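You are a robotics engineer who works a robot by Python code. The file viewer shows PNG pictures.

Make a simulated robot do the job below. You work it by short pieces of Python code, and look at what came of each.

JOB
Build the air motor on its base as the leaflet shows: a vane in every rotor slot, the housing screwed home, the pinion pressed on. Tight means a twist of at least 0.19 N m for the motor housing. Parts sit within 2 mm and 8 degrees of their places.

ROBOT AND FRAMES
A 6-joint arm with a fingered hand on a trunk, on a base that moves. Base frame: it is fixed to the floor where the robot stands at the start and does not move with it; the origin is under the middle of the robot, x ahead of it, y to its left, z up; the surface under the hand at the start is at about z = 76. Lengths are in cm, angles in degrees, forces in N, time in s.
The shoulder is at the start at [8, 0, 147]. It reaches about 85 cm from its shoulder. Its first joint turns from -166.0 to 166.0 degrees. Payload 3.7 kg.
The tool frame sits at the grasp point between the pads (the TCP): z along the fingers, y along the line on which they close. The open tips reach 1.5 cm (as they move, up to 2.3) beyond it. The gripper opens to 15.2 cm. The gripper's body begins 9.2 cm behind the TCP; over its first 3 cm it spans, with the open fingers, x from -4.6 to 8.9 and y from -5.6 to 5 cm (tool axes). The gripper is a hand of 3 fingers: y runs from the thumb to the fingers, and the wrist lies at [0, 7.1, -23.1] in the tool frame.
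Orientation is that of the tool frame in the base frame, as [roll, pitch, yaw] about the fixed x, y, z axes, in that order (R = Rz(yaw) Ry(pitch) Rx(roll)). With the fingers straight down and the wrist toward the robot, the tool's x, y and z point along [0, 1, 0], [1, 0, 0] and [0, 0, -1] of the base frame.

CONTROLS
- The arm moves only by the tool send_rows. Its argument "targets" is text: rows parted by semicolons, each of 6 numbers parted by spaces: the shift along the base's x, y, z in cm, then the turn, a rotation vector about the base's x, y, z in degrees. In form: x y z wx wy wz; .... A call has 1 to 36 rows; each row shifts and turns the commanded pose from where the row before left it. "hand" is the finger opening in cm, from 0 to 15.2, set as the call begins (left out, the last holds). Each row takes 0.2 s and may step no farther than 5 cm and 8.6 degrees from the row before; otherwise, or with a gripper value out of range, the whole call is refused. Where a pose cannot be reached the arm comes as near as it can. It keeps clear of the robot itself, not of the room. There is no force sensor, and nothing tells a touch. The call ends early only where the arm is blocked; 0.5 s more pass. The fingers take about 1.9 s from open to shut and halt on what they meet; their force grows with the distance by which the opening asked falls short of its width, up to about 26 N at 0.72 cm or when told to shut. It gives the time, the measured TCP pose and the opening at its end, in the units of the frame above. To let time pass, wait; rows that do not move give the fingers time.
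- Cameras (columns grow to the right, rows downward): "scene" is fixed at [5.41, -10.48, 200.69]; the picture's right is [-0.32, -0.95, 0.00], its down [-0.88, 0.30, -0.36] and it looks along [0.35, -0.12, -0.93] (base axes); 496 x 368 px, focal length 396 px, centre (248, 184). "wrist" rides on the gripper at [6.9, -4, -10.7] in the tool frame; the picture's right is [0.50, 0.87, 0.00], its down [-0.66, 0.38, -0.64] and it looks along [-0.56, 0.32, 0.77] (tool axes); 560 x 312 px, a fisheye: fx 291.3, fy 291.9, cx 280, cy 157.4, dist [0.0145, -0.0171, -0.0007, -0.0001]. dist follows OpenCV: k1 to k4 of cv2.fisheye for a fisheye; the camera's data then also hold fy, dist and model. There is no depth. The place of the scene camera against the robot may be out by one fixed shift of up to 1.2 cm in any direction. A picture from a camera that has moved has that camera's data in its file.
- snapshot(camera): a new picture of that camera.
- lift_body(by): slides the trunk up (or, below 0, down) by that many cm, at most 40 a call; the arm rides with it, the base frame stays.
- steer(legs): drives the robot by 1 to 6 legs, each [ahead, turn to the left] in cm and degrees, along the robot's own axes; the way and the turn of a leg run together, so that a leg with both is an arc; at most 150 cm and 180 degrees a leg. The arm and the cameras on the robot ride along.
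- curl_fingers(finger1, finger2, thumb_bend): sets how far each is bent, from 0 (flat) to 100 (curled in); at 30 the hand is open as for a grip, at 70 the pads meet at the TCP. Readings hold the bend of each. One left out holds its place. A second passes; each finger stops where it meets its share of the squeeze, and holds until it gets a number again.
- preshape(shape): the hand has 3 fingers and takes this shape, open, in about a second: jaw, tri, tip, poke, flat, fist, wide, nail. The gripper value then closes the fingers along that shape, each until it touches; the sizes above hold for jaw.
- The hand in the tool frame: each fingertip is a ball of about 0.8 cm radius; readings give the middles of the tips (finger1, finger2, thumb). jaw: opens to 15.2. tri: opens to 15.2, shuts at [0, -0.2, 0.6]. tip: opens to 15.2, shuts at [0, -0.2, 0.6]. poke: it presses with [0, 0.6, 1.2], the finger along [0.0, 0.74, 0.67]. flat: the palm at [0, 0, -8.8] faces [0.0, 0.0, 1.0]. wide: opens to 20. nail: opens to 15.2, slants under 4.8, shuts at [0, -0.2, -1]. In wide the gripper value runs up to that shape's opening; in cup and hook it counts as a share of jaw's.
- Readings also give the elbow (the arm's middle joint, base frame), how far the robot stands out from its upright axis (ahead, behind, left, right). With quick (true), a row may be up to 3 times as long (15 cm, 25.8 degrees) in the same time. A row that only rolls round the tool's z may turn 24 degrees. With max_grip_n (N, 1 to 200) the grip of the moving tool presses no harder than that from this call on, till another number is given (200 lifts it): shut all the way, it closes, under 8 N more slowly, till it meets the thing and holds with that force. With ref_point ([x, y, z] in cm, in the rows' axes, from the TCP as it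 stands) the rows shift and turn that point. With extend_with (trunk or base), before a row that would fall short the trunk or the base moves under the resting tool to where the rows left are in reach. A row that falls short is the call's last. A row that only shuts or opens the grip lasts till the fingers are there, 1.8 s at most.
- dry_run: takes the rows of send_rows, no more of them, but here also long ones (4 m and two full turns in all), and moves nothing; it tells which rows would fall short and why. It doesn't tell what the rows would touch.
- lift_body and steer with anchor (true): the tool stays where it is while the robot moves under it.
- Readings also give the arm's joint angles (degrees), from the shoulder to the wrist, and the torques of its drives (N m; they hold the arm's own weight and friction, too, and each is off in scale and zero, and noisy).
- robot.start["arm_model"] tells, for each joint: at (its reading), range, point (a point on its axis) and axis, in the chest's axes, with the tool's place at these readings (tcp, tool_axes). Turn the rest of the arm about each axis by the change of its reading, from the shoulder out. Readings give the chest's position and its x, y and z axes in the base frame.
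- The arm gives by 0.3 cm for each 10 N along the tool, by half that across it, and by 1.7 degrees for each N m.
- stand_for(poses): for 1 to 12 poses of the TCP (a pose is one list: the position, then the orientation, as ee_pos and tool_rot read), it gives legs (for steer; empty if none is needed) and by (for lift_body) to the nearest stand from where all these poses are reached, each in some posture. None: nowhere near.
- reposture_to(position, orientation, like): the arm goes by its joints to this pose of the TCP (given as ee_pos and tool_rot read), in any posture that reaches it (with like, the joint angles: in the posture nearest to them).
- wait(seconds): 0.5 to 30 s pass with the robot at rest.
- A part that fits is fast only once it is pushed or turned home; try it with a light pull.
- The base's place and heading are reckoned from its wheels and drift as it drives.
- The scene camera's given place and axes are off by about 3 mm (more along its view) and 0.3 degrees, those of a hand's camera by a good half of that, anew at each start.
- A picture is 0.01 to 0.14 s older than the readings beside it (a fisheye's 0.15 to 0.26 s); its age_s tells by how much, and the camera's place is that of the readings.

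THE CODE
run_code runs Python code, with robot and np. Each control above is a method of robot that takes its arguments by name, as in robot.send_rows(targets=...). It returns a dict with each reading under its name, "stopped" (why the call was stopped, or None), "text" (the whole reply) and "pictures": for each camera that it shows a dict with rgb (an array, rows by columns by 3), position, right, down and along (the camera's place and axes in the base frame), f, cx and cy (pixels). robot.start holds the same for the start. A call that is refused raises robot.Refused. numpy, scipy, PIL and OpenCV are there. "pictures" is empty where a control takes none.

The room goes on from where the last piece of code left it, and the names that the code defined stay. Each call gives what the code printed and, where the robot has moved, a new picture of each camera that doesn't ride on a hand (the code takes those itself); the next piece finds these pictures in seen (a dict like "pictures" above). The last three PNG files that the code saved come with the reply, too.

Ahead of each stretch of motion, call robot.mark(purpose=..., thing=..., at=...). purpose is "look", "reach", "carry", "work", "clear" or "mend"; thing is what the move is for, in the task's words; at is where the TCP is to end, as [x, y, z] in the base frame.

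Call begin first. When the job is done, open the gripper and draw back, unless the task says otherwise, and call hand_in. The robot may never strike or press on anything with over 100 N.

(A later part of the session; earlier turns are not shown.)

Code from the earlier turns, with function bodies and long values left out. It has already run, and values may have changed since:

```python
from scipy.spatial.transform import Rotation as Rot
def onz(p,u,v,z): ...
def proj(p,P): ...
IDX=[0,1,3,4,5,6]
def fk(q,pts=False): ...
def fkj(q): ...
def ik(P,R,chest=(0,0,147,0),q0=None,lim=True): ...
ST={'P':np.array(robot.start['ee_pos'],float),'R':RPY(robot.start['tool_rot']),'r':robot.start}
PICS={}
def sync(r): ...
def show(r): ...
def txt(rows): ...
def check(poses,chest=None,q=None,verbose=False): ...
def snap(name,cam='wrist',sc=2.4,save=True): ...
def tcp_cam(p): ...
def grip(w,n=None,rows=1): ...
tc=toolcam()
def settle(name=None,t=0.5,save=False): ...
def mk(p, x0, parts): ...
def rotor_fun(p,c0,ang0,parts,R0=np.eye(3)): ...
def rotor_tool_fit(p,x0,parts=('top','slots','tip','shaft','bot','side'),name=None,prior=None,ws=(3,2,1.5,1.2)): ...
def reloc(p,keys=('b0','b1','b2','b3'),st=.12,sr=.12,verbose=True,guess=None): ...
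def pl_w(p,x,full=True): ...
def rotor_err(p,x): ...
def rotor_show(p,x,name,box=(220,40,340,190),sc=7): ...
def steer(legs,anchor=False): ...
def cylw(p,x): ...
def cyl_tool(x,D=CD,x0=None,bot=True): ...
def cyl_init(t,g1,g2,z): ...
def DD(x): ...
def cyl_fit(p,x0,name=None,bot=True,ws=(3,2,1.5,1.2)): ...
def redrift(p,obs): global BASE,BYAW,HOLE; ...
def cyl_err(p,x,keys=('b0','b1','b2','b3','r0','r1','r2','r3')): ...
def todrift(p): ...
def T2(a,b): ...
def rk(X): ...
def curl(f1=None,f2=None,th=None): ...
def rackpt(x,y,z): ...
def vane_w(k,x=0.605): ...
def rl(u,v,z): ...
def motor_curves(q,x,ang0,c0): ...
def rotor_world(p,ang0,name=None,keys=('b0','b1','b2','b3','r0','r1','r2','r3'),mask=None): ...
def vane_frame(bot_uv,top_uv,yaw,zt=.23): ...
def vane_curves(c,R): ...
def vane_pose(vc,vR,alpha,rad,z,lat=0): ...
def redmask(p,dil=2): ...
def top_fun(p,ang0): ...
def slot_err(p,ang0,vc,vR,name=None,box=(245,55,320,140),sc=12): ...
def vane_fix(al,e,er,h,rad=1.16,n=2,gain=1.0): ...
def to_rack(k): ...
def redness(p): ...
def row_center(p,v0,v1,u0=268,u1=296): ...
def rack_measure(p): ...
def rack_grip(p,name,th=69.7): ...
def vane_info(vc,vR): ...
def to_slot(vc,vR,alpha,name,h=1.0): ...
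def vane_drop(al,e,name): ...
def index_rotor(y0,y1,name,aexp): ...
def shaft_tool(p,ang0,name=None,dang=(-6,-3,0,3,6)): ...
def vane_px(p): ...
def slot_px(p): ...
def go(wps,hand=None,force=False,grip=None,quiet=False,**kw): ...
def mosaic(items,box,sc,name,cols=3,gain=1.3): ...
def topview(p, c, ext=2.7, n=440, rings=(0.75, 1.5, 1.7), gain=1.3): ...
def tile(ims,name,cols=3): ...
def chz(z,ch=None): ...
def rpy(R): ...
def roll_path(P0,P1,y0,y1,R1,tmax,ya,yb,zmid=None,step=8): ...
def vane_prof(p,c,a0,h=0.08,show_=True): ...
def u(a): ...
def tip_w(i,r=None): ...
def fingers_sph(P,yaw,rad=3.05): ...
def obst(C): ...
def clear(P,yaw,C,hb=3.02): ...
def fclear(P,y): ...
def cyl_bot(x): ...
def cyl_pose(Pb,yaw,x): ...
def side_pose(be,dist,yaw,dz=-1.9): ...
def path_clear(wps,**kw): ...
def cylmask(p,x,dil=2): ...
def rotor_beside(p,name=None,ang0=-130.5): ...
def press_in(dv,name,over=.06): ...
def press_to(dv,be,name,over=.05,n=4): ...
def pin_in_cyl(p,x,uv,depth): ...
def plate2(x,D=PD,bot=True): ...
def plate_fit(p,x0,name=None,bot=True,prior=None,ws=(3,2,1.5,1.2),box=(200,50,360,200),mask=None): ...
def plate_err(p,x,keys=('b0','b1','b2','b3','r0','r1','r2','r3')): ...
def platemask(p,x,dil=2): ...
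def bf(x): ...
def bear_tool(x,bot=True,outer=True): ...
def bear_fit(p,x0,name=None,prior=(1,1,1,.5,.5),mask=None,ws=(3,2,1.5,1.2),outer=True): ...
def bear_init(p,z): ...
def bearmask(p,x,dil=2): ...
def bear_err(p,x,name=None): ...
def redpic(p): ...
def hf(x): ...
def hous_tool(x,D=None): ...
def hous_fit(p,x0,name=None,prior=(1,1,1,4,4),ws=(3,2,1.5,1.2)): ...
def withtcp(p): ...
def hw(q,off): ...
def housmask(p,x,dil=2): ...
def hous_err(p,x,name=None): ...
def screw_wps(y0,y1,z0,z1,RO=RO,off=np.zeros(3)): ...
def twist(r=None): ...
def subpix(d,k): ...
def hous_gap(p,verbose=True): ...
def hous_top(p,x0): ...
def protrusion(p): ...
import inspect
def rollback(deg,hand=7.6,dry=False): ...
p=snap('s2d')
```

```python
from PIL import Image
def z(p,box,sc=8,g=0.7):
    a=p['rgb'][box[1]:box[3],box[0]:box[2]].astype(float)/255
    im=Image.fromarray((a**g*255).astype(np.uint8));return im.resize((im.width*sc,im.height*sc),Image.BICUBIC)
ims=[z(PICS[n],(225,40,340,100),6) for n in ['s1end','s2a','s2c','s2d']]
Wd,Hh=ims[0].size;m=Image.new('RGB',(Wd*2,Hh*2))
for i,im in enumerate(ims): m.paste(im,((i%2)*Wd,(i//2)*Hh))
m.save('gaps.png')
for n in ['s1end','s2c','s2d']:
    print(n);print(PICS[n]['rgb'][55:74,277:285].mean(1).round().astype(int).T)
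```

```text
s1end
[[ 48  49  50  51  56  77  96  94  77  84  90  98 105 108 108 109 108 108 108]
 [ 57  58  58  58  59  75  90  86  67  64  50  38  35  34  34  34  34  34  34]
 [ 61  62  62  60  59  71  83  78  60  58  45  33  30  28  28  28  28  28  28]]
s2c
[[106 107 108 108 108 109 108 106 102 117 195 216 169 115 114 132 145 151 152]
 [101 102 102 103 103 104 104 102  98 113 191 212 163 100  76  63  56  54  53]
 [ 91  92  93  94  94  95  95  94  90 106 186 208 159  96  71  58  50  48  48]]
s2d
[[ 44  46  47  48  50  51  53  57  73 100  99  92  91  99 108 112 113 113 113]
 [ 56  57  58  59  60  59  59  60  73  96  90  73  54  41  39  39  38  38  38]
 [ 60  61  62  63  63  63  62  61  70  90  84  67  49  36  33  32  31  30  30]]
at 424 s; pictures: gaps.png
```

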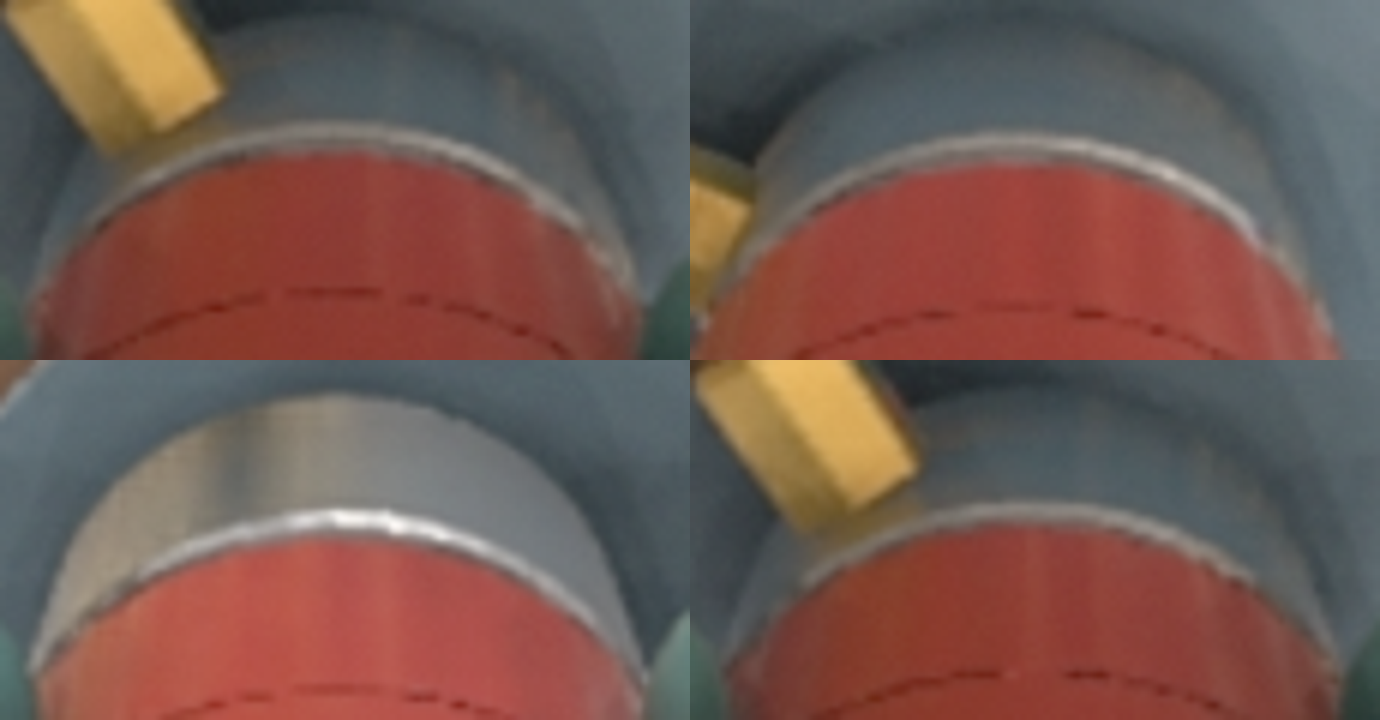

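```python
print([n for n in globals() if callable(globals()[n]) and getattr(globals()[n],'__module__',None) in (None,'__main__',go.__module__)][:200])
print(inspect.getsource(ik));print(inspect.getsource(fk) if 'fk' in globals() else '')
r_l=ST['r']
r_f=grip(8.0,rows=1)
print(np.array(r_l['joint torques'])-np.array(r_f['joint torques']))
```

```text
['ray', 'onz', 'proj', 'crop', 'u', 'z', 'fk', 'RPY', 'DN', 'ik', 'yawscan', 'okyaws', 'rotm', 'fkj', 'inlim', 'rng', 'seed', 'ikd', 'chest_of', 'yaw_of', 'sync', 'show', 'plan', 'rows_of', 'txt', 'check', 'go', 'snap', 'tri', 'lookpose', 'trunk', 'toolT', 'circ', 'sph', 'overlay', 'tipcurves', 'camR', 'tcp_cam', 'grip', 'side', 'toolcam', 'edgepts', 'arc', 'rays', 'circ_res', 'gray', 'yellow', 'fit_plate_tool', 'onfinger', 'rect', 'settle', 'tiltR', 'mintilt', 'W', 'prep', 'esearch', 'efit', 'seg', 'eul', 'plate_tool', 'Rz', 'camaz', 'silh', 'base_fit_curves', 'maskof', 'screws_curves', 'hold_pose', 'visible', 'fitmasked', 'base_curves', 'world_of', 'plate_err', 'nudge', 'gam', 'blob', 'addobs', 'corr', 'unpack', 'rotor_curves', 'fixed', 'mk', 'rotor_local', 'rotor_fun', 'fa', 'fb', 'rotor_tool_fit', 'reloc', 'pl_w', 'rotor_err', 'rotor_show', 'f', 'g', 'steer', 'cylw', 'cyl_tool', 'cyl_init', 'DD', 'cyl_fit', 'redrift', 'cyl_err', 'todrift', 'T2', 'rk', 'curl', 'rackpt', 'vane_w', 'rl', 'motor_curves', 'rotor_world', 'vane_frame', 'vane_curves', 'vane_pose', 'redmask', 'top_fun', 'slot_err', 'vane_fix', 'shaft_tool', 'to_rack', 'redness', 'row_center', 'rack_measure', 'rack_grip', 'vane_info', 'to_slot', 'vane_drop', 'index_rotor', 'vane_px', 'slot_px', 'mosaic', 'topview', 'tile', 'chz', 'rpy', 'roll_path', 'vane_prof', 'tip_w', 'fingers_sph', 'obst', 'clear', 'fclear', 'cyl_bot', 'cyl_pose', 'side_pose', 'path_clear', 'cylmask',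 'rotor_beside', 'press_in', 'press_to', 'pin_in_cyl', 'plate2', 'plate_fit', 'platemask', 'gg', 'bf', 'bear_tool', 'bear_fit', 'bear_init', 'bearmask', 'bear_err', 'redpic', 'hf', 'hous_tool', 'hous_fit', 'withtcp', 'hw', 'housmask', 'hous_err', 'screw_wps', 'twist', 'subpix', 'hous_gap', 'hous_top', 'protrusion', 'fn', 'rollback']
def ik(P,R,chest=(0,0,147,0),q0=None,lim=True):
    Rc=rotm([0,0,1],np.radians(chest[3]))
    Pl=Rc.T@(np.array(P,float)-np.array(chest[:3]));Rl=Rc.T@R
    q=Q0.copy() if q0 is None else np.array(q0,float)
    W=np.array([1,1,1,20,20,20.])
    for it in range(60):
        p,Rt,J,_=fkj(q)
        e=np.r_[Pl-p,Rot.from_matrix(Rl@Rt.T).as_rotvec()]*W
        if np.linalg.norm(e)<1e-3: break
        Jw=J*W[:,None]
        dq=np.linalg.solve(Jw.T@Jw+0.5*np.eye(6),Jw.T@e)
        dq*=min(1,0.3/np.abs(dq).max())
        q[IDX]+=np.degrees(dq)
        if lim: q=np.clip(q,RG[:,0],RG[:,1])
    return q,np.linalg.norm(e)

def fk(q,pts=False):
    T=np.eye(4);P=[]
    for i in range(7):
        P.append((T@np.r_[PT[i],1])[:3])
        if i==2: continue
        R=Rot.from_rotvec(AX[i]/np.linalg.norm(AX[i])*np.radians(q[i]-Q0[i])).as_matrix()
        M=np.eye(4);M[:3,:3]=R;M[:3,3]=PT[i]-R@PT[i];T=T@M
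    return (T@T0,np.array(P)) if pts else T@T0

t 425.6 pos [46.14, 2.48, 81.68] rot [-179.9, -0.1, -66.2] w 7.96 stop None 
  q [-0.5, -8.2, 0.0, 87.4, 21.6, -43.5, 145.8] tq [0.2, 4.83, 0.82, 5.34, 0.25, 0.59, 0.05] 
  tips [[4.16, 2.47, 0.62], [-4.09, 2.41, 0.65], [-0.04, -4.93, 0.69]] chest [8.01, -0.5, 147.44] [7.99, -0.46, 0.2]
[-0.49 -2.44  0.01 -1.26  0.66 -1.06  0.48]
at 426 s; pictures: scene
```

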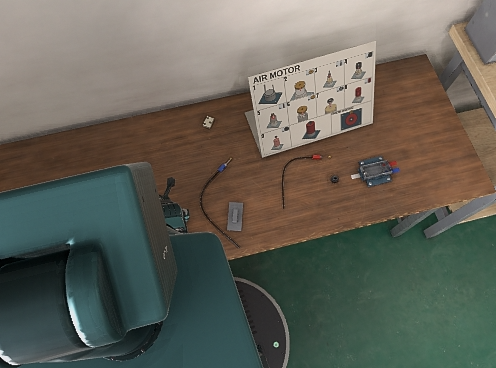

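```python
def wrench(rl,rf):
    q=np.array(rl['joint angles'],float);p,Rt,J,_=fkj(q);J=J.copy();J[:3]/=100
    dt=(np.array(rl['joint torques'])-np.array(rf['joint torques']))[IDX]
    w=np.linalg.solve(J.T,dt);print('F',w[:3],'M',w[3:]);return w,J
w,J=wrench(r_l,r_f)
print(np.linalg.inv(J.T)[5], J[:,5])
```

```text
F [-3.44  0.95  0.06] M [0.5 0.2 0.1]
[ 0.27  0.08 -0.08  0.98 -0.47 -1.68] [-0.04  0.09  0.    0.59  0.26 -0.77]
at 426 s; pictures: none, as the robot has not moved
```

```python
def rollback(deg,hand=None):
    n=int(np.ceil(abs(deg)/23.0))+1;w=np.ones(n);w[0]=w[-1]=.5;w=w/w.sum()*deg
    ax=-ST['R'][:,2]
    rows=([np.zeros(6)] if hand else [])+[np.r_[0,0,0,ax*a] for a in w]
    poses=[];R=ST['R'].copy()
    for rr in rows:
        R=Rot.from_rotvec(np.radians(rr[3:])).as_matrix()@R;poses.append((ST['P'].copy(),R))
    assert check(poses)
    r=robot.send_rows(targets=txt(rows),**({'hand':hand} if hand else {}));ST['r']=r;ST['R']=R;show(r)
    if r['stopped'] or 'out of reach' in r['text']:
        print(r['text']);sync(r);raise RuntimeError('short')
    return r
robot.mark(purpose='work',thing='motor housing',at=[46.3,2.62,81.7])
rf3=rollback(328)
grip(0,10,rows=1)
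p=snap('s3b',save=False);hous_gap(p)
go(screw_wps(262,100,81.77,81.69),ws=8.3)
p=snap('s3c');hous_gap(p);print(hous_top(p,[0,0,-5.5,0,0]))
wrench(ST['r'],PICS['s2c']['r'])
```

```text
check True rows 16 margin 2.3 qend [  -9.77   -8.49    0.     87.57  -17.51  -41.41 -152.77]
t 429.2 pos [46.32, 2.64, 81.77] rot [179.9, -0.1, -98.0] w 7.97 stop None 
  q [-9.9, -8.1, 0.0, 87.3, -17.4, -42.1, -152.9] tq [0.82, 4.46, 0.82, 5.04, -0.13, 0.69, 0.05] 
  tips [[4.31, 2.42, 0.61], [-4.09, 2.41, 0.65], [-0.04, -4.93, 0.69]] chest [8.02, -0.5, 147.44] [7.99, -0.46, 0.2]
t 430.7 pos [46.29, 2.64, 81.76] rot [179.9, -0.1, -98.2] w 5.57 stop None 
  q [-9.9, -8.1, 0.0, 87.3, -17.5, -42.1, -152.6] tq [0.25, 3.96, 0.9, 4.75, -0.08, 0.54, 0.03] 
  tips [[3.17, 1.81, 0.68], [-3.09, 1.67, 0.63], [-0.04, -3.65, 0.64]] chest [8.0, -0.48, 147.44] [7.99, -0.46, 0.2]
foot v 66.29 boss edge v 62.45 gap px 3.84 | tip near v 237.72 far v 255.94
check True rows 21 margin 2.5 qend [  -6.3    17.93    0.     54.22   -2.33 -112.49   -3.65]
t 435.4 pos [46.32, 2.53, 81.57] rot [-179.8, 0.0, 99.7] w 5.22 stop None 
  q [-6.4, 17.5, 0.0, 55.0, -2.2, -112.6, -3.2] tq [-0.31, 9.35, 0.85, 3.09, 0.7, -1.27, -0.17] 
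  tips [[3.02, 1.71, 0.62], [-3.09, 1.67, 0.63], [0.01, -3.41, 0.54]] chest [8.12, -0.57, 147.34] [7.99, -0.46, 0.2]
  cmd [46.3   2.62 81.69] err [ 0.02 -0.09 -0.12] rot err [-0.11 -0.22 -0.3 ]
foot v 68.77 boss edge v 65.20 gap px 3.57 | tip near v 235.82 far v 254.52
[ 0.08 -0.   -5.6  -1.38 -2.18]
F [4.33 0.54 0.63] M [-0.08  0.58 -0.  ]
at 435 s; pictures: scene, s3c.png
```

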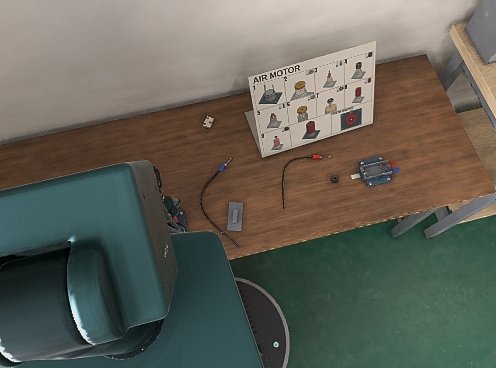

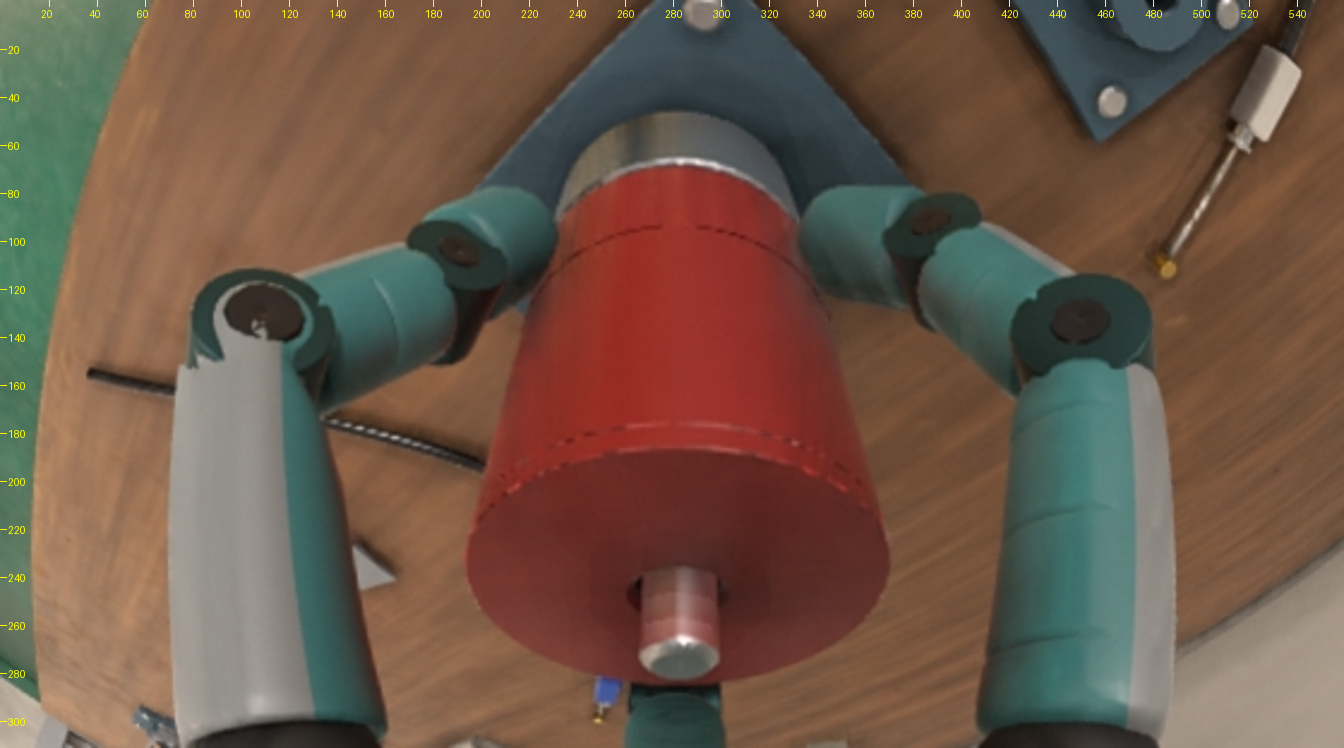

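```python
go(screw_wps(100,-66,81.69,81.61),ws=8.3)
p=snap('s3d');hous_gap(p);print(hous_top(p,[0,0,-5.5,0,0]))
wrench(ST['r'],r_f);wrench(ST['r'],r_l)
```

```text
check True rows 21 margin 2.0 qend [ -0.47  -8.33   0.    87.27  21.92 -43.05 145.33]
t 440.0 pos [46.4, 2.59, 81.6] rot [-179.8, 0.0, -66.0] w 5.14 stop None 
  q [-0.3, -8.0, 0.0, 87.0, 22.2, -43.3, 145.0] tq [-1.14, 2.22, 0.91, 5.18, 0.93, -0.12, 0.51] 
  tips [[3.13, 1.83, 0.64], [-3.09, 1.67, 0.63], [0.06, -3.44, 0.7]] chest [8.11, -0.52, 147.34] [7.99, -0.46, 0.2]
  cmd [46.3   2.62 81.61] err [ 0.1  -0.03 -0.01] rot err [0.06 0.24 0.  ]
foot v 67.56 boss edge v 64.18 gap px 3.38 | tip near v 239.41 far v 255.89
[ 0.05  0.1  -5.57 -0.06 -0.41]
F [-7.01  4.85  4.26] M [-0.52 -0.69 -0.34]
F [-3.57  3.93  4.22] M [-1.02 -0.89 -0.45]
at 440 s; pictures: scene, s3d.png
```

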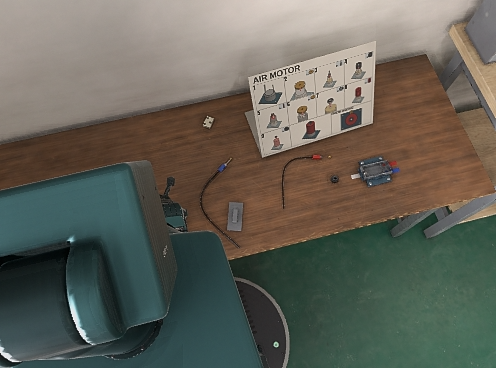

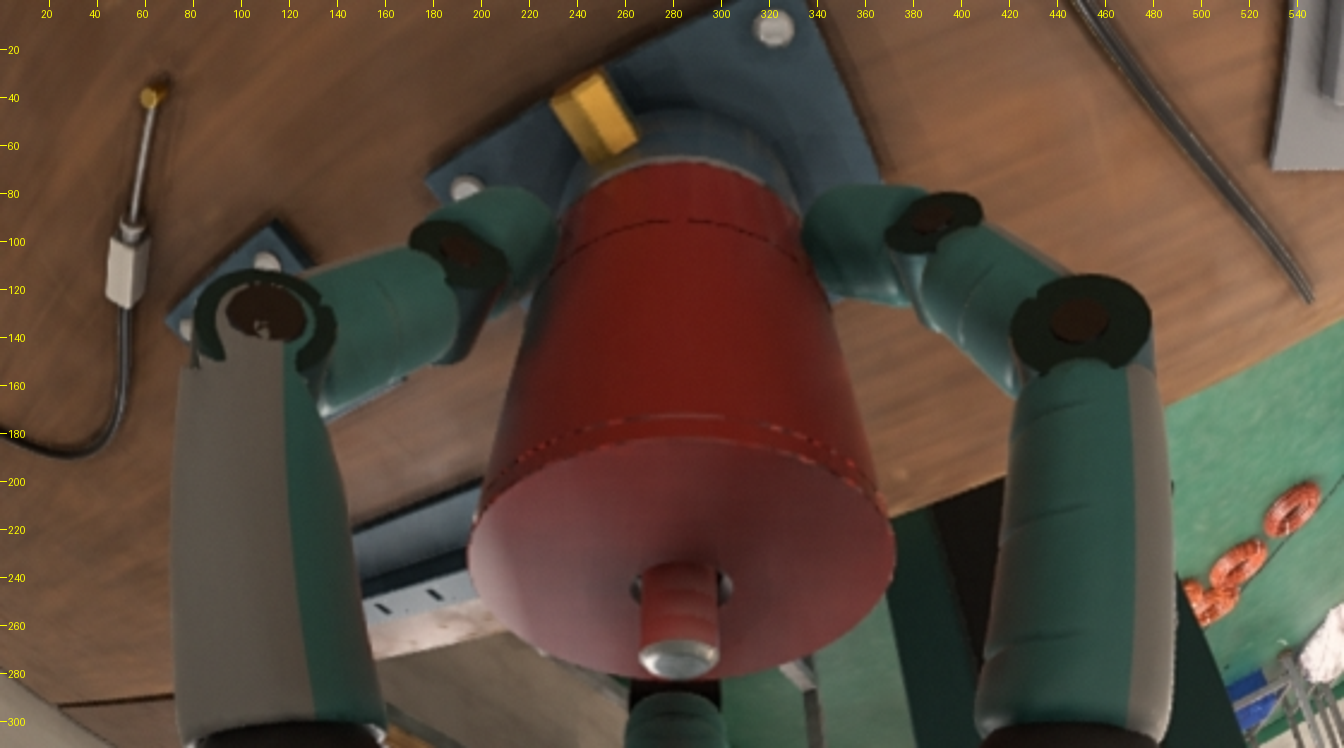

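```python
import cv2
def relrot(pa,pb):
    # true rotation of the camera between two pictures, from table features, against the one that the readings give
    ga=cv2.cvtColor(pa['rgb'],cv2.COLOR_RGB2GRAY);gb=cv2.cvtColor(pb['rgb'],cv2.COLOR_RGB2GRAY)
    return ga,gb
ims=[z(PICS[n],(225,40,340,100),6) for n in ['s2d','s3d','s2c','s3c']]
Wd,Hh=ims[0].size;m=Image.new('RGB',(Wd*2,Hh*2))
for i,im in enumerate(ims): m.paste(im,((i%2)*Wd,(i//2)*Hh))
m.save('gaps.png')
for n in ['s1end','s2d','s3d','s2c','s3c']:
    print(n,PICS[n]['r']['tool_rot'],tcp_cam(PICS[n]))
```

```text
s1end [-179.9, -0.3, -66.1] (array([46.14,  2.51, 81.99]), array([[ 0.41, -0.91,  0.  ],
       [-0.91, -0.41, -0.  ],
       [ 0.01, -0.  , -1.  ]]))
s2d [-179.9, 0.0, -66.2] (array([46.23,  2.6 , 81.68]), array([[ 0.4 , -0.91,  0.  ],
       [-0.91, -0.4 ,  0.  ],
       [-0.  , -0.  , -1.  ]]))
s3d [-179.8, 0.0, -66.0] (array([46.23,  2.6 , 81.73]), array([[ 0.41, -0.91,  0.  ],
       [-0.91, -0.41,  0.  ],
       [-0.  , -0.  , -1.  ]]))
s2c [180.0, -0.2, 99.6] (array([46.26,  2.44, 81.66]), array([[-0.17,  0.99, -0.  ],
       [ 0.99,  0.17,  0.  ],
       [ 0.  , -0.  , -1.  ]]))
s3c [-179.8, 0.0, 99.7] (array([46.24,  2.57, 81.69]), array([[-0.17,  0.99, -0.  ],
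       [ 0.99,  0.17,  0.  ],
       [ 0.  , -0.  , -1.  ]]))
at 440 s; pictures: gaps.png
```

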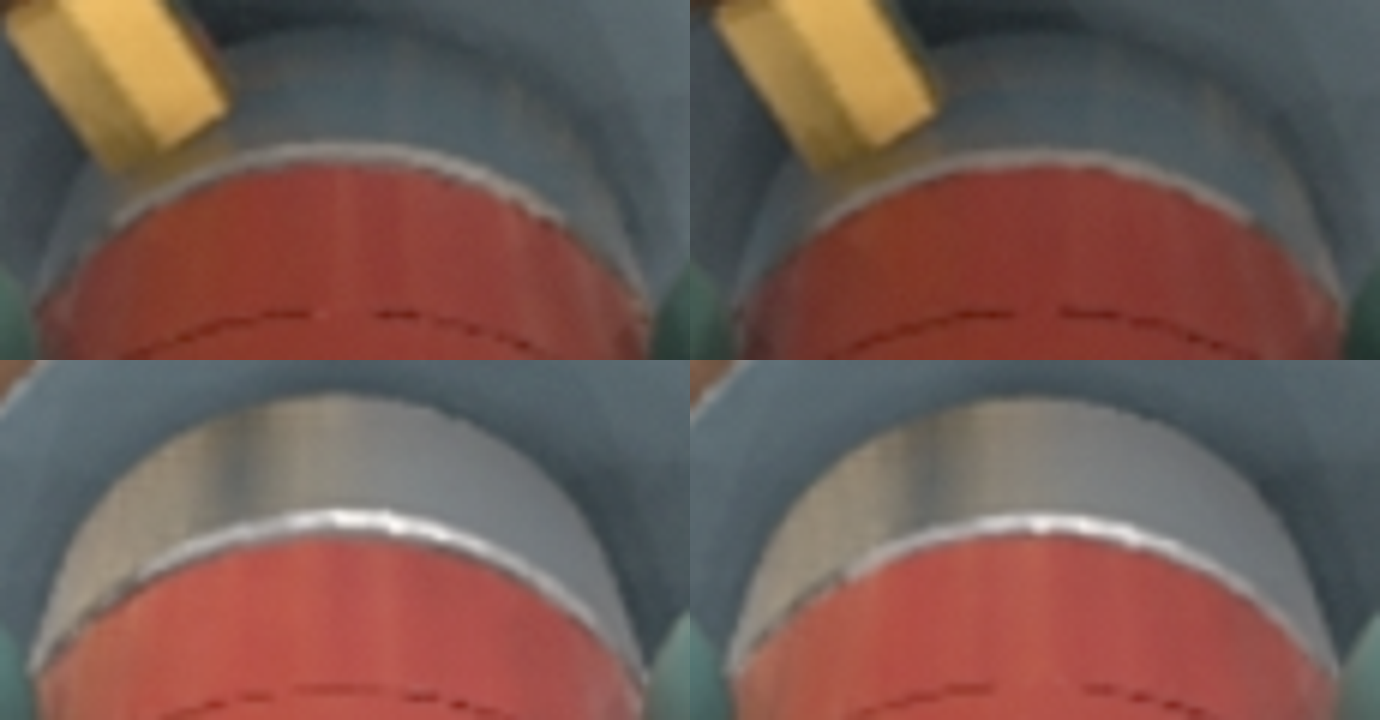

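```python
p=snap('s3e');hous_gap(p)
def featrot(pa,pb):
    ga=cv2.cvtColor(pa['rgb'],cv2.COLOR_RGB2GRAY).astype(np.float32);gb=cv2.cvtColor(pb['rgb'],cv2.COLOR_RGB2GRAY).astype(np.float32)
    out=[]
    for (x,y) in FE:
        t=ga[y-9:y+10,x-9:x+10];y0=max(y-24,0);x0=max(x-24,0);s=gb[y0:y+25,x0:x+25]
        c=cv2.matchTemplate(s,t,cv2.TM_CCOEFF_NORMED);j,i=np.unravel_index(c.argmax(),c.shape)
        if 0<j<c.shape[0]-1 and 0<i<c.shape[1]-1:
            out.append((x,y,x0+9+subpix(c[j],i),y0+9+subpix(c[:,i],j),c.max()))
    out=np.array(out);A=np.array([onz(pa,a[0],a[1],76.5)[:2] for a in out]);B=np.array([onz(pb,a[2],a[3],76.5)[:2] for a in out])
    A0=A-A.mean(0);B0=B-B.mean(0);ang=np.degrees(np.arctan2((A0[:,0]*B0[:,1]-A0[:,1]*B0[:,0]).sum(),(A0*B0).sum()))
    print(out);print('apparent world turn %.2f'%ang,B.mean(0)-A.mean(0))
FE=[(63,47),(56,103),(317,11),(545,116),(531,62),(112,102),(241,42)]
featrot(PICS['s2d'],PICS['s3e']);featrot(PICS['s2d'],PICS['s1end']);featrot(PICS['s2d'],PICS['s3d'])
```

```text
foot v 67.59 boss edge v 64.20 gap px 3.39 | tip near v 248.92 far v 255.90
[[ 63.    47.    63.5   40.39   0.93]
 [ 56.   103.    54.5   96.55   0.94]
 [317.    11.   321.19  13.19   0.98]
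 [545.   116.   542.22 123.83   0.98]
 [531.    62.   530.71  70.73   0.99]
 [112.   102.   111.1   97.3    0.96]
 [241.    42.   244.89  41.78   0.99]]
apparent world turn -1.71 [-0.16 -0.13]
[[ 63.    47.    64.79  44.83   0.97]
 [ 56.   103.    57.58 100.31   0.96]
 [317.    11.   314.85   9.54   0.97]
 [545.   116.   542.33 113.61   0.97]
 [531.    62.   527.39  59.88   0.98]
 [112.   102.   112.85  99.3    0.96]
 [241.    42.   240.64  39.95   0.99]]
apparent world turn 0.02 [-0.06 -0.15]
[[ 63.    47.    63.5   40.39   0.92]
 [ 56.   103.    54.5   96.54   0.94]
 [317.    11.   321.19  13.19   0.98]
 [545.   116.   542.21 123.82   0.98]
 [531.    62.   530.71  70.73   0.99]
 [112.   102.   111.11  97.3    0.96]
 [241.    42.   244.89  41.78   0.99]]
apparent world turn -1.71 [-0.16 -0.13]
at 440 s; pictures: s3e.png
```

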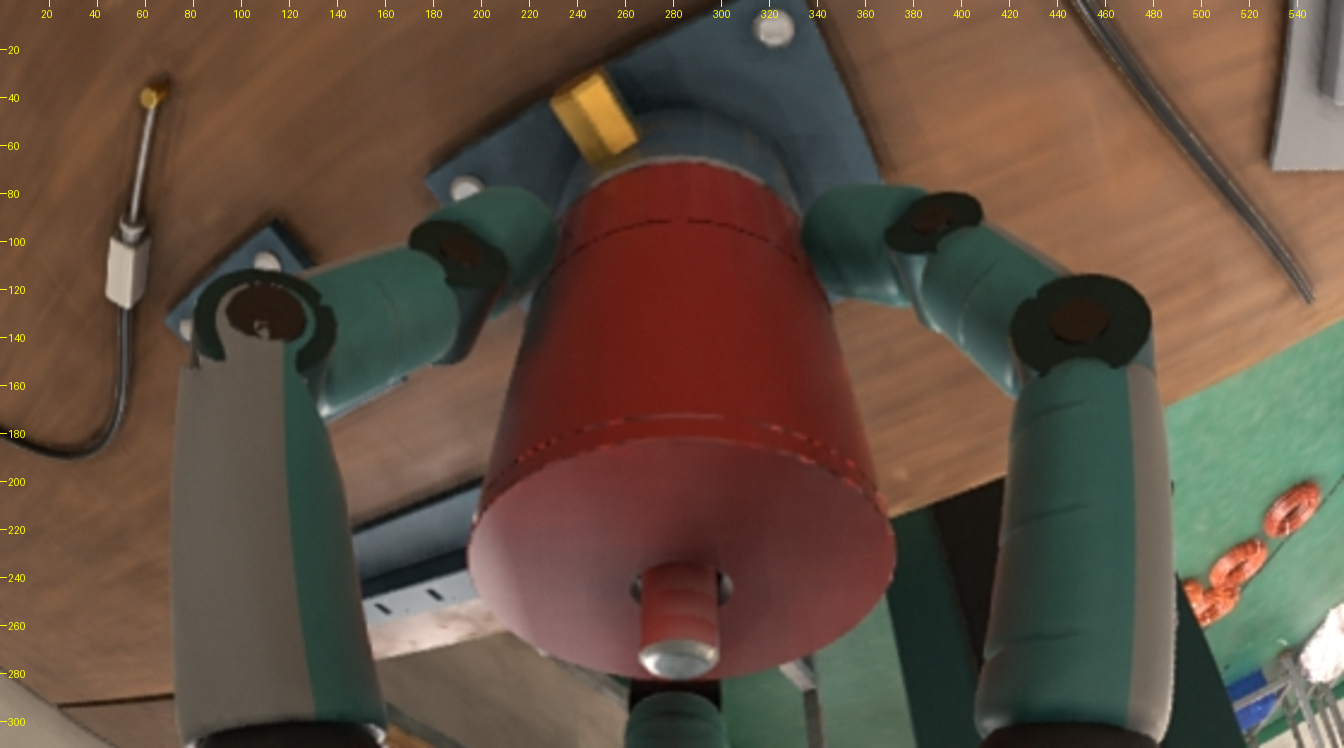

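```python
p=settle('s3f');featrot(PICS['s2d'],p);wrench(ST['r'],r_f);wrench(ST['r'],r_l)
def prot2(p):
    a=p['rgb'].astype(float)
    # shaft tip near edge: red to white along the shaft's middle
    g=a[245:290,262:305,1];xs=(g[12:32].clip(90,None)-90).sum(0);xc=262+(xs*np.arange(len(xs))).sum()/xs.sum();x=int(round(xc))
    col=a[:,x-3:x+4].mean(1);red=(col[:,0]-col[:,1])/(col[:,0]+col[:,1]);d=np.gradient(red)
    k=262+np.argmax(d[262:282]);vs=subpix(d,k)
    y=hous_top(p,[0,0,-5.5,0,0]);hs=np.arange(0,2.2,.005);eb=np.array([np.cos(np.radians(-30.1)),np.sin(np.radians(-30.1)),0])
    v=np.array([proj(tc,y[:3]-eb*.40-[0,0,h])[0][1] for h in hs]);return round(xc,1),round(vs,2),y[:3],hs[np.argmin(abs(v-vs))]
for n in ['s1end','s2a','s2b','s2c','s2d','s3b','s3c','s3d','s3f']: print(n,prot2(PICS[n]))
ims=[z(PICS[n],(245,220,320,295),6,.8) for n in ['s1end','s2d','s3f','s2c','s3b','s3c']]
Wd,Hh=ims[0].size;m=Image.new('RGB',(Wd*3,Hh*2))
for i,im in enumerate(ims): m.paste(im,((i%3)*Wd,(i//3)*Hh))
m.save('tips.png')
```

```text
t 440.5 pos [46.4, 2.59, 81.6] rot [-179.8, -0.1, -66.0] w 5.13 stop None 
  q [-0.4, -8.0, 0.0, 87.0, 22.1, -43.3, 145.1] tq [-0.74, 2.51, 0.86, 4.66, 0.92, -0.17, 0.45] 
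  tips [[3.13, 1.83, 0.64], [-3.09, 1.67, 0.63], [0.06, -3.44, 0.7]] chest [8.12, -0.54, 147.34] [7.99, -0.46, 0.2]
  tcp by cam [46.22  2.6  81.73]
[[ 63.    47.    64.1   47.87   0.96]
 [ 56.   103.    57.38 103.68   0.96]
 [317.    11.   318.14  11.56   0.97]
 [545.   116.   546.22 115.96   0.97]
 [531.    62.   532.4   62.35   0.98]
 [112.   102.   112.94 102.23   0.94]
 [241.    42.   242.03  42.92   1.  ]]
apparent world turn 0.40 [-0.12 -0.09]
F [-4.75  2.79  1.5 ] M [ 0.04 -0.33 -0.05]
F [-1.3   1.87  1.45] M [-0.46 -0.53 -0.16]
s1end (np.float64(276.6), np.float64(271.5), array([ 0.1 , -0.04, -5.49]), np.float64(0.89))
s2a (np.float64(287.4), np.float64(276.33), array([-0.06,  0.03, -5.51]), np.float64(0.965))
s2b (np.float64(288.7), np.float64(278.4), array([ 0.07, -0.1 , -5.5 ]), np.float64(1.1300000000000001))
s2c (np.float64(281.7), np.float64(267.89), array([ 0.05,  0.04, -5.52]), np.float64(0.6900000000000001))
s2d (np.float64(279.2), np.float64(281.72), array([ 0.02,  0.03, -5.56]), np.float64(1.1300000000000001))
s3b (np.float64(290.0), np.float64(279.32), array([ 0.05,  0.01, -5.64]), np.float64(0.99))
s3c (np.float64(281.3), np.float64(279.43), array([ 0.08, -0.  , -5.6 ]), np.float64(1.05))
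s3d (np.float64(279.9), np.float64(277.98), array([ 0.05,  0.1 , -5.57]), np.float64(0.985))
s3f (np.float64(281.5), np.float64(277.53), array([ 0.06,  0.08, -5.58]), np.float64(0.975))
at 440 s; pictures: scene, tips.png
```

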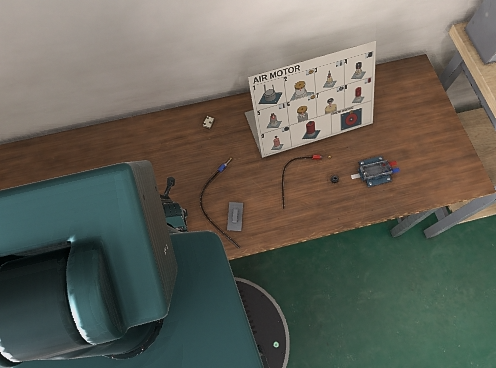

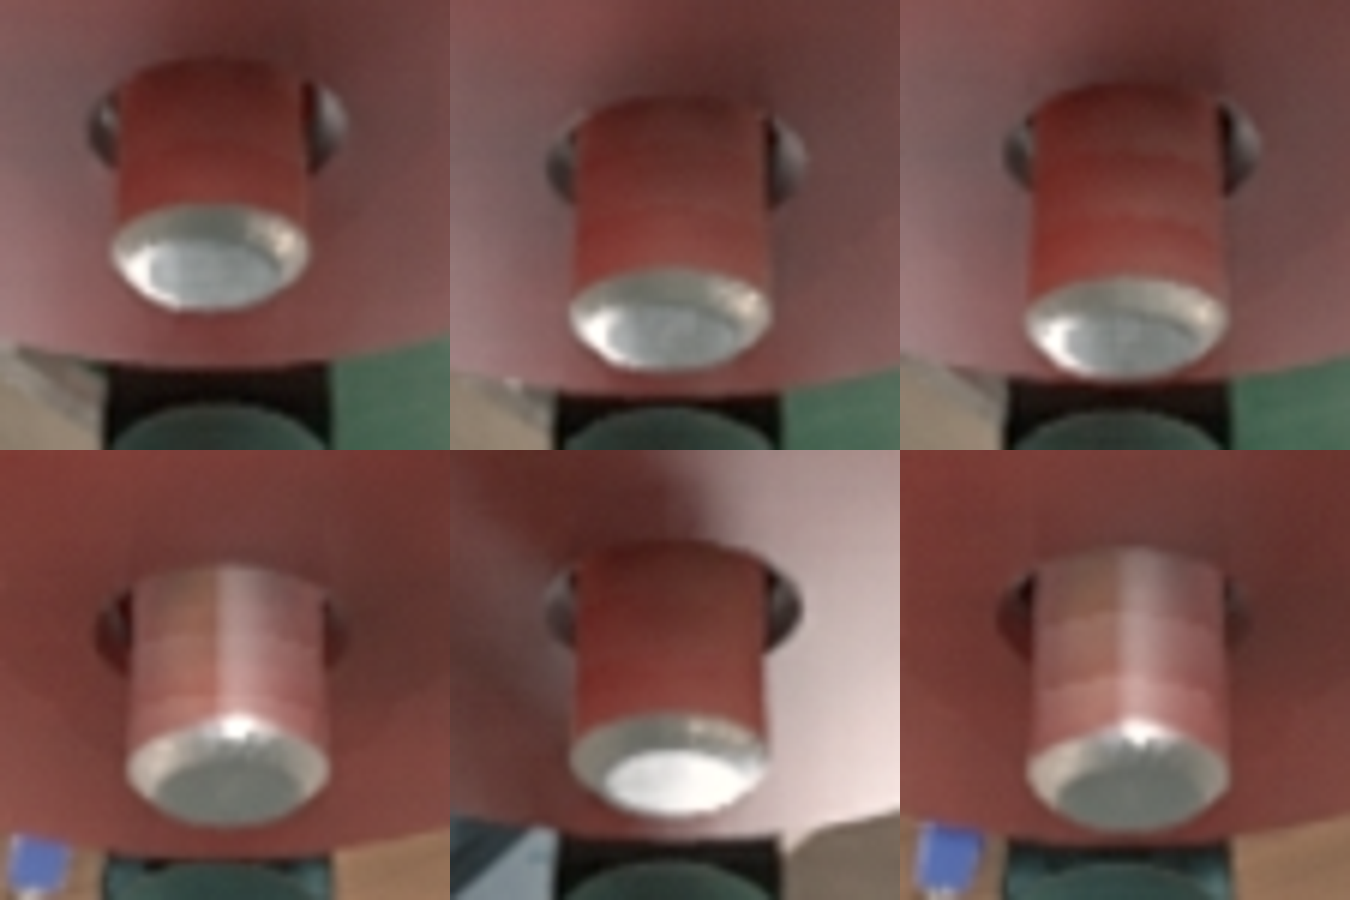

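```python
robot.mark(purpose='work',thing='motor housing',at=[46.3,2.62,81.55])
rf4=rollback(328,hand=8.0)
grip(0,10,rows=1)
p=snap('s4b',save=False);hous_gap(p)
go(screw_wps(262,100,81.61,81.54),ws=8.3)
p=settle('s4c',save=True);hous_gap(p)
wrench(ST['r'],PICS['s2c']['r']);wrench(ST['r'],PICS['s3c']['r'])
FE=[(37,154),(291,10),(462,42),(483,111),(515,40),(510,12),(158,238)]
featrot(PICS['s2c'],p)
```

```text
check True rows 17 margin 2.4 qend [  -9.92   -8.62    0.     87.56  -17.68  -41.31 -152.5 ]
t 445.4 pos [46.25, 2.6, 81.73] rot [-180.0, -0.2, -97.7] w 7.98 stop None 
  q [-10.0, -8.2, 0.0, 87.4, -17.3, -41.9, -153.3] tq [0.84, 4.02, 0.8, 5.45, -0.09, 0.68, 0.09] 
  tips [[4.18, 2.47, 0.57], [-4.2, 2.37, 0.62], [-0.01, -4.86, 0.56]] chest [7.97, -0.57, 147.44] [7.99, -0.46, 0.2]
t 447.1 pos [46.23, 2.58, 81.71] rot [-180.0, -0.2, -97.9] w 5.46 stop None 
  q [-9.9, -8.2, 0.0, 87.3, -17.3, -41.9, -153.0] tq [0.21, 4.1, 0.82, 5.02, -0.17, 0.66, 0.11] 
  tips [[3.13, 1.88, 0.55], [-2.95, 1.76, 0.53], [0.03, -3.64, 0.54]] chest [7.97, -0.57, 147.44] [7.99, -0.46, 0.2]
foot v 64.51 boss edge v 61.27 gap px 3.23 | tip near v 231.77 far v 251.10
check True rows 21 margin 3.0 qend [  -6.43   18.19    0.     53.45   -2.23 -111.98   -3.5 ]
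t 451.8 pos [46.22, 2.48, 81.71] rot [-179.9, 0.0, 100.0] w 5.31 stop None 
  q [-6.4, 17.3, 0.0, 55.5, -2.5, -112.6, -3.6] tq [-0.07, 7.53, 0.76, 2.84, 0.4, -1.88, -0.06] 
  tips [[3.05, 1.8, 0.55], [-2.95, 1.73, 0.63], [0.03, -3.42, 0.57]] chest [8.14, -0.55, 147.41] [7.99, -0.46, 0.2]
  cmd [46.3   2.62 81.54] err [-0.08 -0.14  0.17] rot err [-0.1  -0.32  0.  ]
t 452.3 pos [46.22, 2.48, 81.71] rot [-179.9, 0.0, 100.0] w 5.31 stop None 
  q [-6.3, 17.3, 0.0, 55.5, -2.5, -112.7, -3.6] tq [-0.15, 7.5, 0.86, 2.73, 0.43, -1.86, -0.1] 
  tips [[3.05, 1.8, 0.55], [-2.95, 1.73, 0.63], [0.03, -3.42, 0.57]] chest [8.15, -0.54, 147.41] [7.99, -0.46, 0.2]
  tcp by cam [46.39  2.59 81.68]
foot v 66.90 boss edge v 63.63 gap px 3.27 | tip near v 230.53 far v 255.41
F [-1.98 -0.84  4.59] M [-0.03 -0.58  0.07]
F [-6.29 -1.37  3.93] M [ 0.05 -1.16  0.07]
[[ 37.   154.    37.4  153.24   0.98]
 [462.    42.   462.9   41.33   0.98]
 [483.   111.   483.88 110.27   0.91]
 [515.    40.   516.15  39.28   0.99]
 [510.    12.   511.11  11.3    0.98]
 [158.   238.   158.07 237.2    0.98]]
apparent world turn 0.37 [0.15 0.27]
at 452 s; pictures: scene, s4c.png
```

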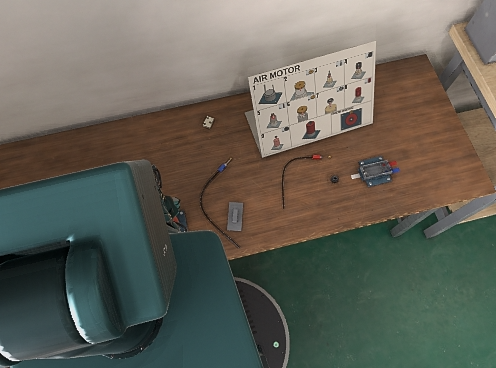

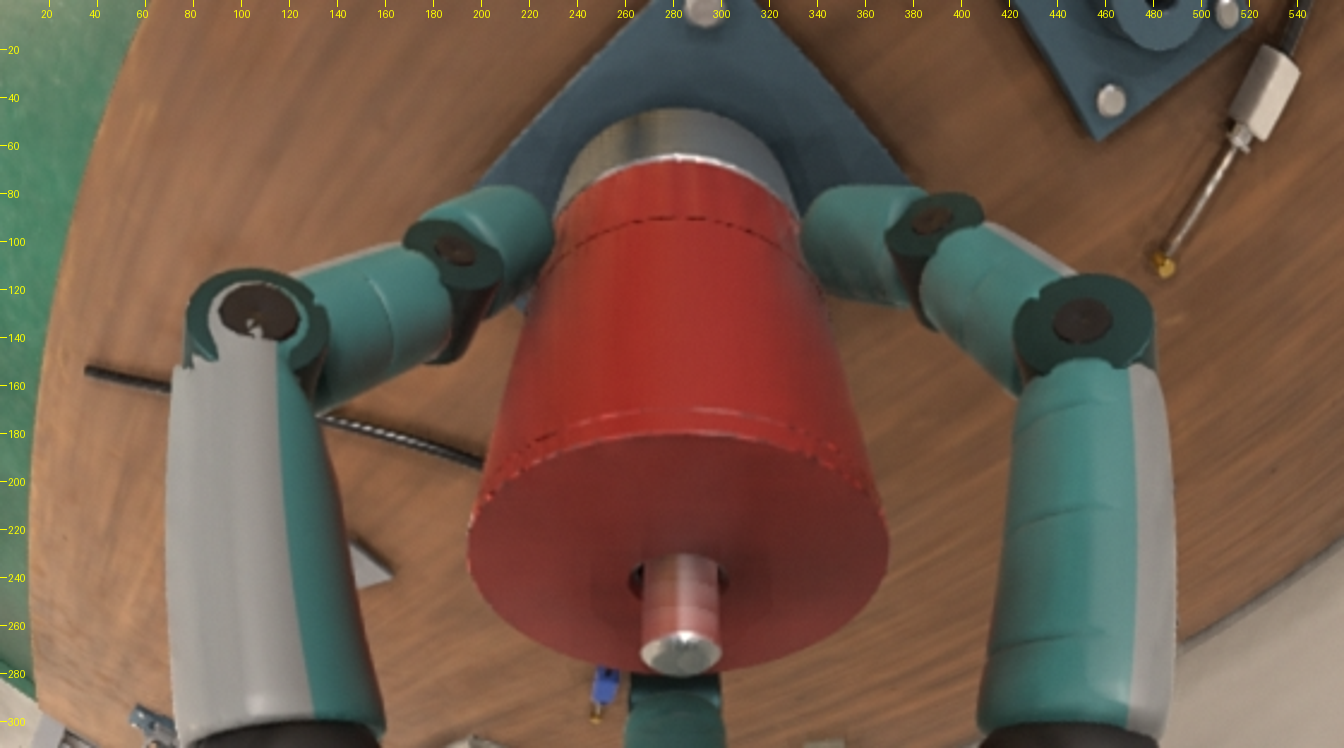

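```python
go(screw_wps(100,-66,81.54,81.46),ws=8.3)
p=settle('s4d',save=True);hous_gap(p)
wrench(ST['r'],r_f);wrench(ST['r'],r_l);wrench(ST['r'],PICS['s3f']['r'])
FE=[(63,47),(56,103),(317,11),(545,116),(531,62),(112,102),(241,42)]
featrot(PICS['s2d'],p)
ims=[z(PICS[n],(245,220,320,295),6,.8) for n in ['s2d','s3f','s4d','s2c','s3c','s4c']]
Wd,Hh=ims[0].size;m=Image.new('RGB',(Wd*3,Hh*2))
for i,im in enumerate(ims): m.paste(im,((i%3)*Wd,(i//3)*Hh))
m.save('tips.png')
```

```text
check True rows 21 margin 2.6 qend [ -0.39  -8.25   0.    86.7   22.18 -42.61 144.96]
t 457.0 pos [46.15, 2.7, 81.69] rot [180.0, -0.1, -66.1] w 5.39 stop None 
  q [-0.5, -8.1, 0.0, 87.0, 21.6, -43.4, 145.6] tq [-0.41, 3.08, 0.85, 5.18, 0.34, 0.29, 0.17] 
  tips [[3.05, 1.82, 0.58], [-2.78, 1.57, 0.6], [-0.02, -3.62, 0.67]] chest [7.97, -0.55, 147.39] [7.99, -0.46, 0.2]
  cmd [46.3   2.62 81.46] err [-0.15  0.08  0.23] rot err [-0.12  0.39 -0.1 ]
t 457.5 pos [46.16, 2.7, 81.69] rot [-179.9, -0.2, -66.0] w 5.4 stop None 
  q [-0.5, -8.1, 0.0, 87.1, 21.7, -43.3, 145.4] tq [0.03, 3.9, 0.85, 5.44, 0.36, 0.54, 0.12] 
  tips [[3.05, 1.82, 0.58], [-2.97, 1.58, 0.59], [-0.02, -3.62, 0.67]] chest [7.95, -0.54, 147.39] [7.99, -0.46, 0.2]
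  tcp by cam [46.09  2.56 81.7 ]
foot v 63.92 boss edge v 61.65 gap px 2.28 | tip near v 235.92 far v 253.88
F [-2.95  0.65  1.56] M [-0.08 -0.54 -0.11]
F [ 0.5 -0.3  1.5] M [-0.57 -0.74 -0.22]
F [ 1.8  -2.16  0.05] M [-0.12 -0.21 -0.06]
[[ 63.    47.    62.28  47.04   0.96]
 [ 56.   103.    55.54 103.1    0.96]
 [317.    11.   316.83  10.12   0.99]
 [545.   116.   545.79 115.32   0.96]
 [531.    62.   531.43  60.85   0.98]
 [112.   102.   111.87 101.8    0.98]
 [241.    42.   240.62  41.29   0.99]]
apparent world turn 0.25 [-0.15 -0.15]
at 458 s; pictures: scene, s4d.png, tips.png
```

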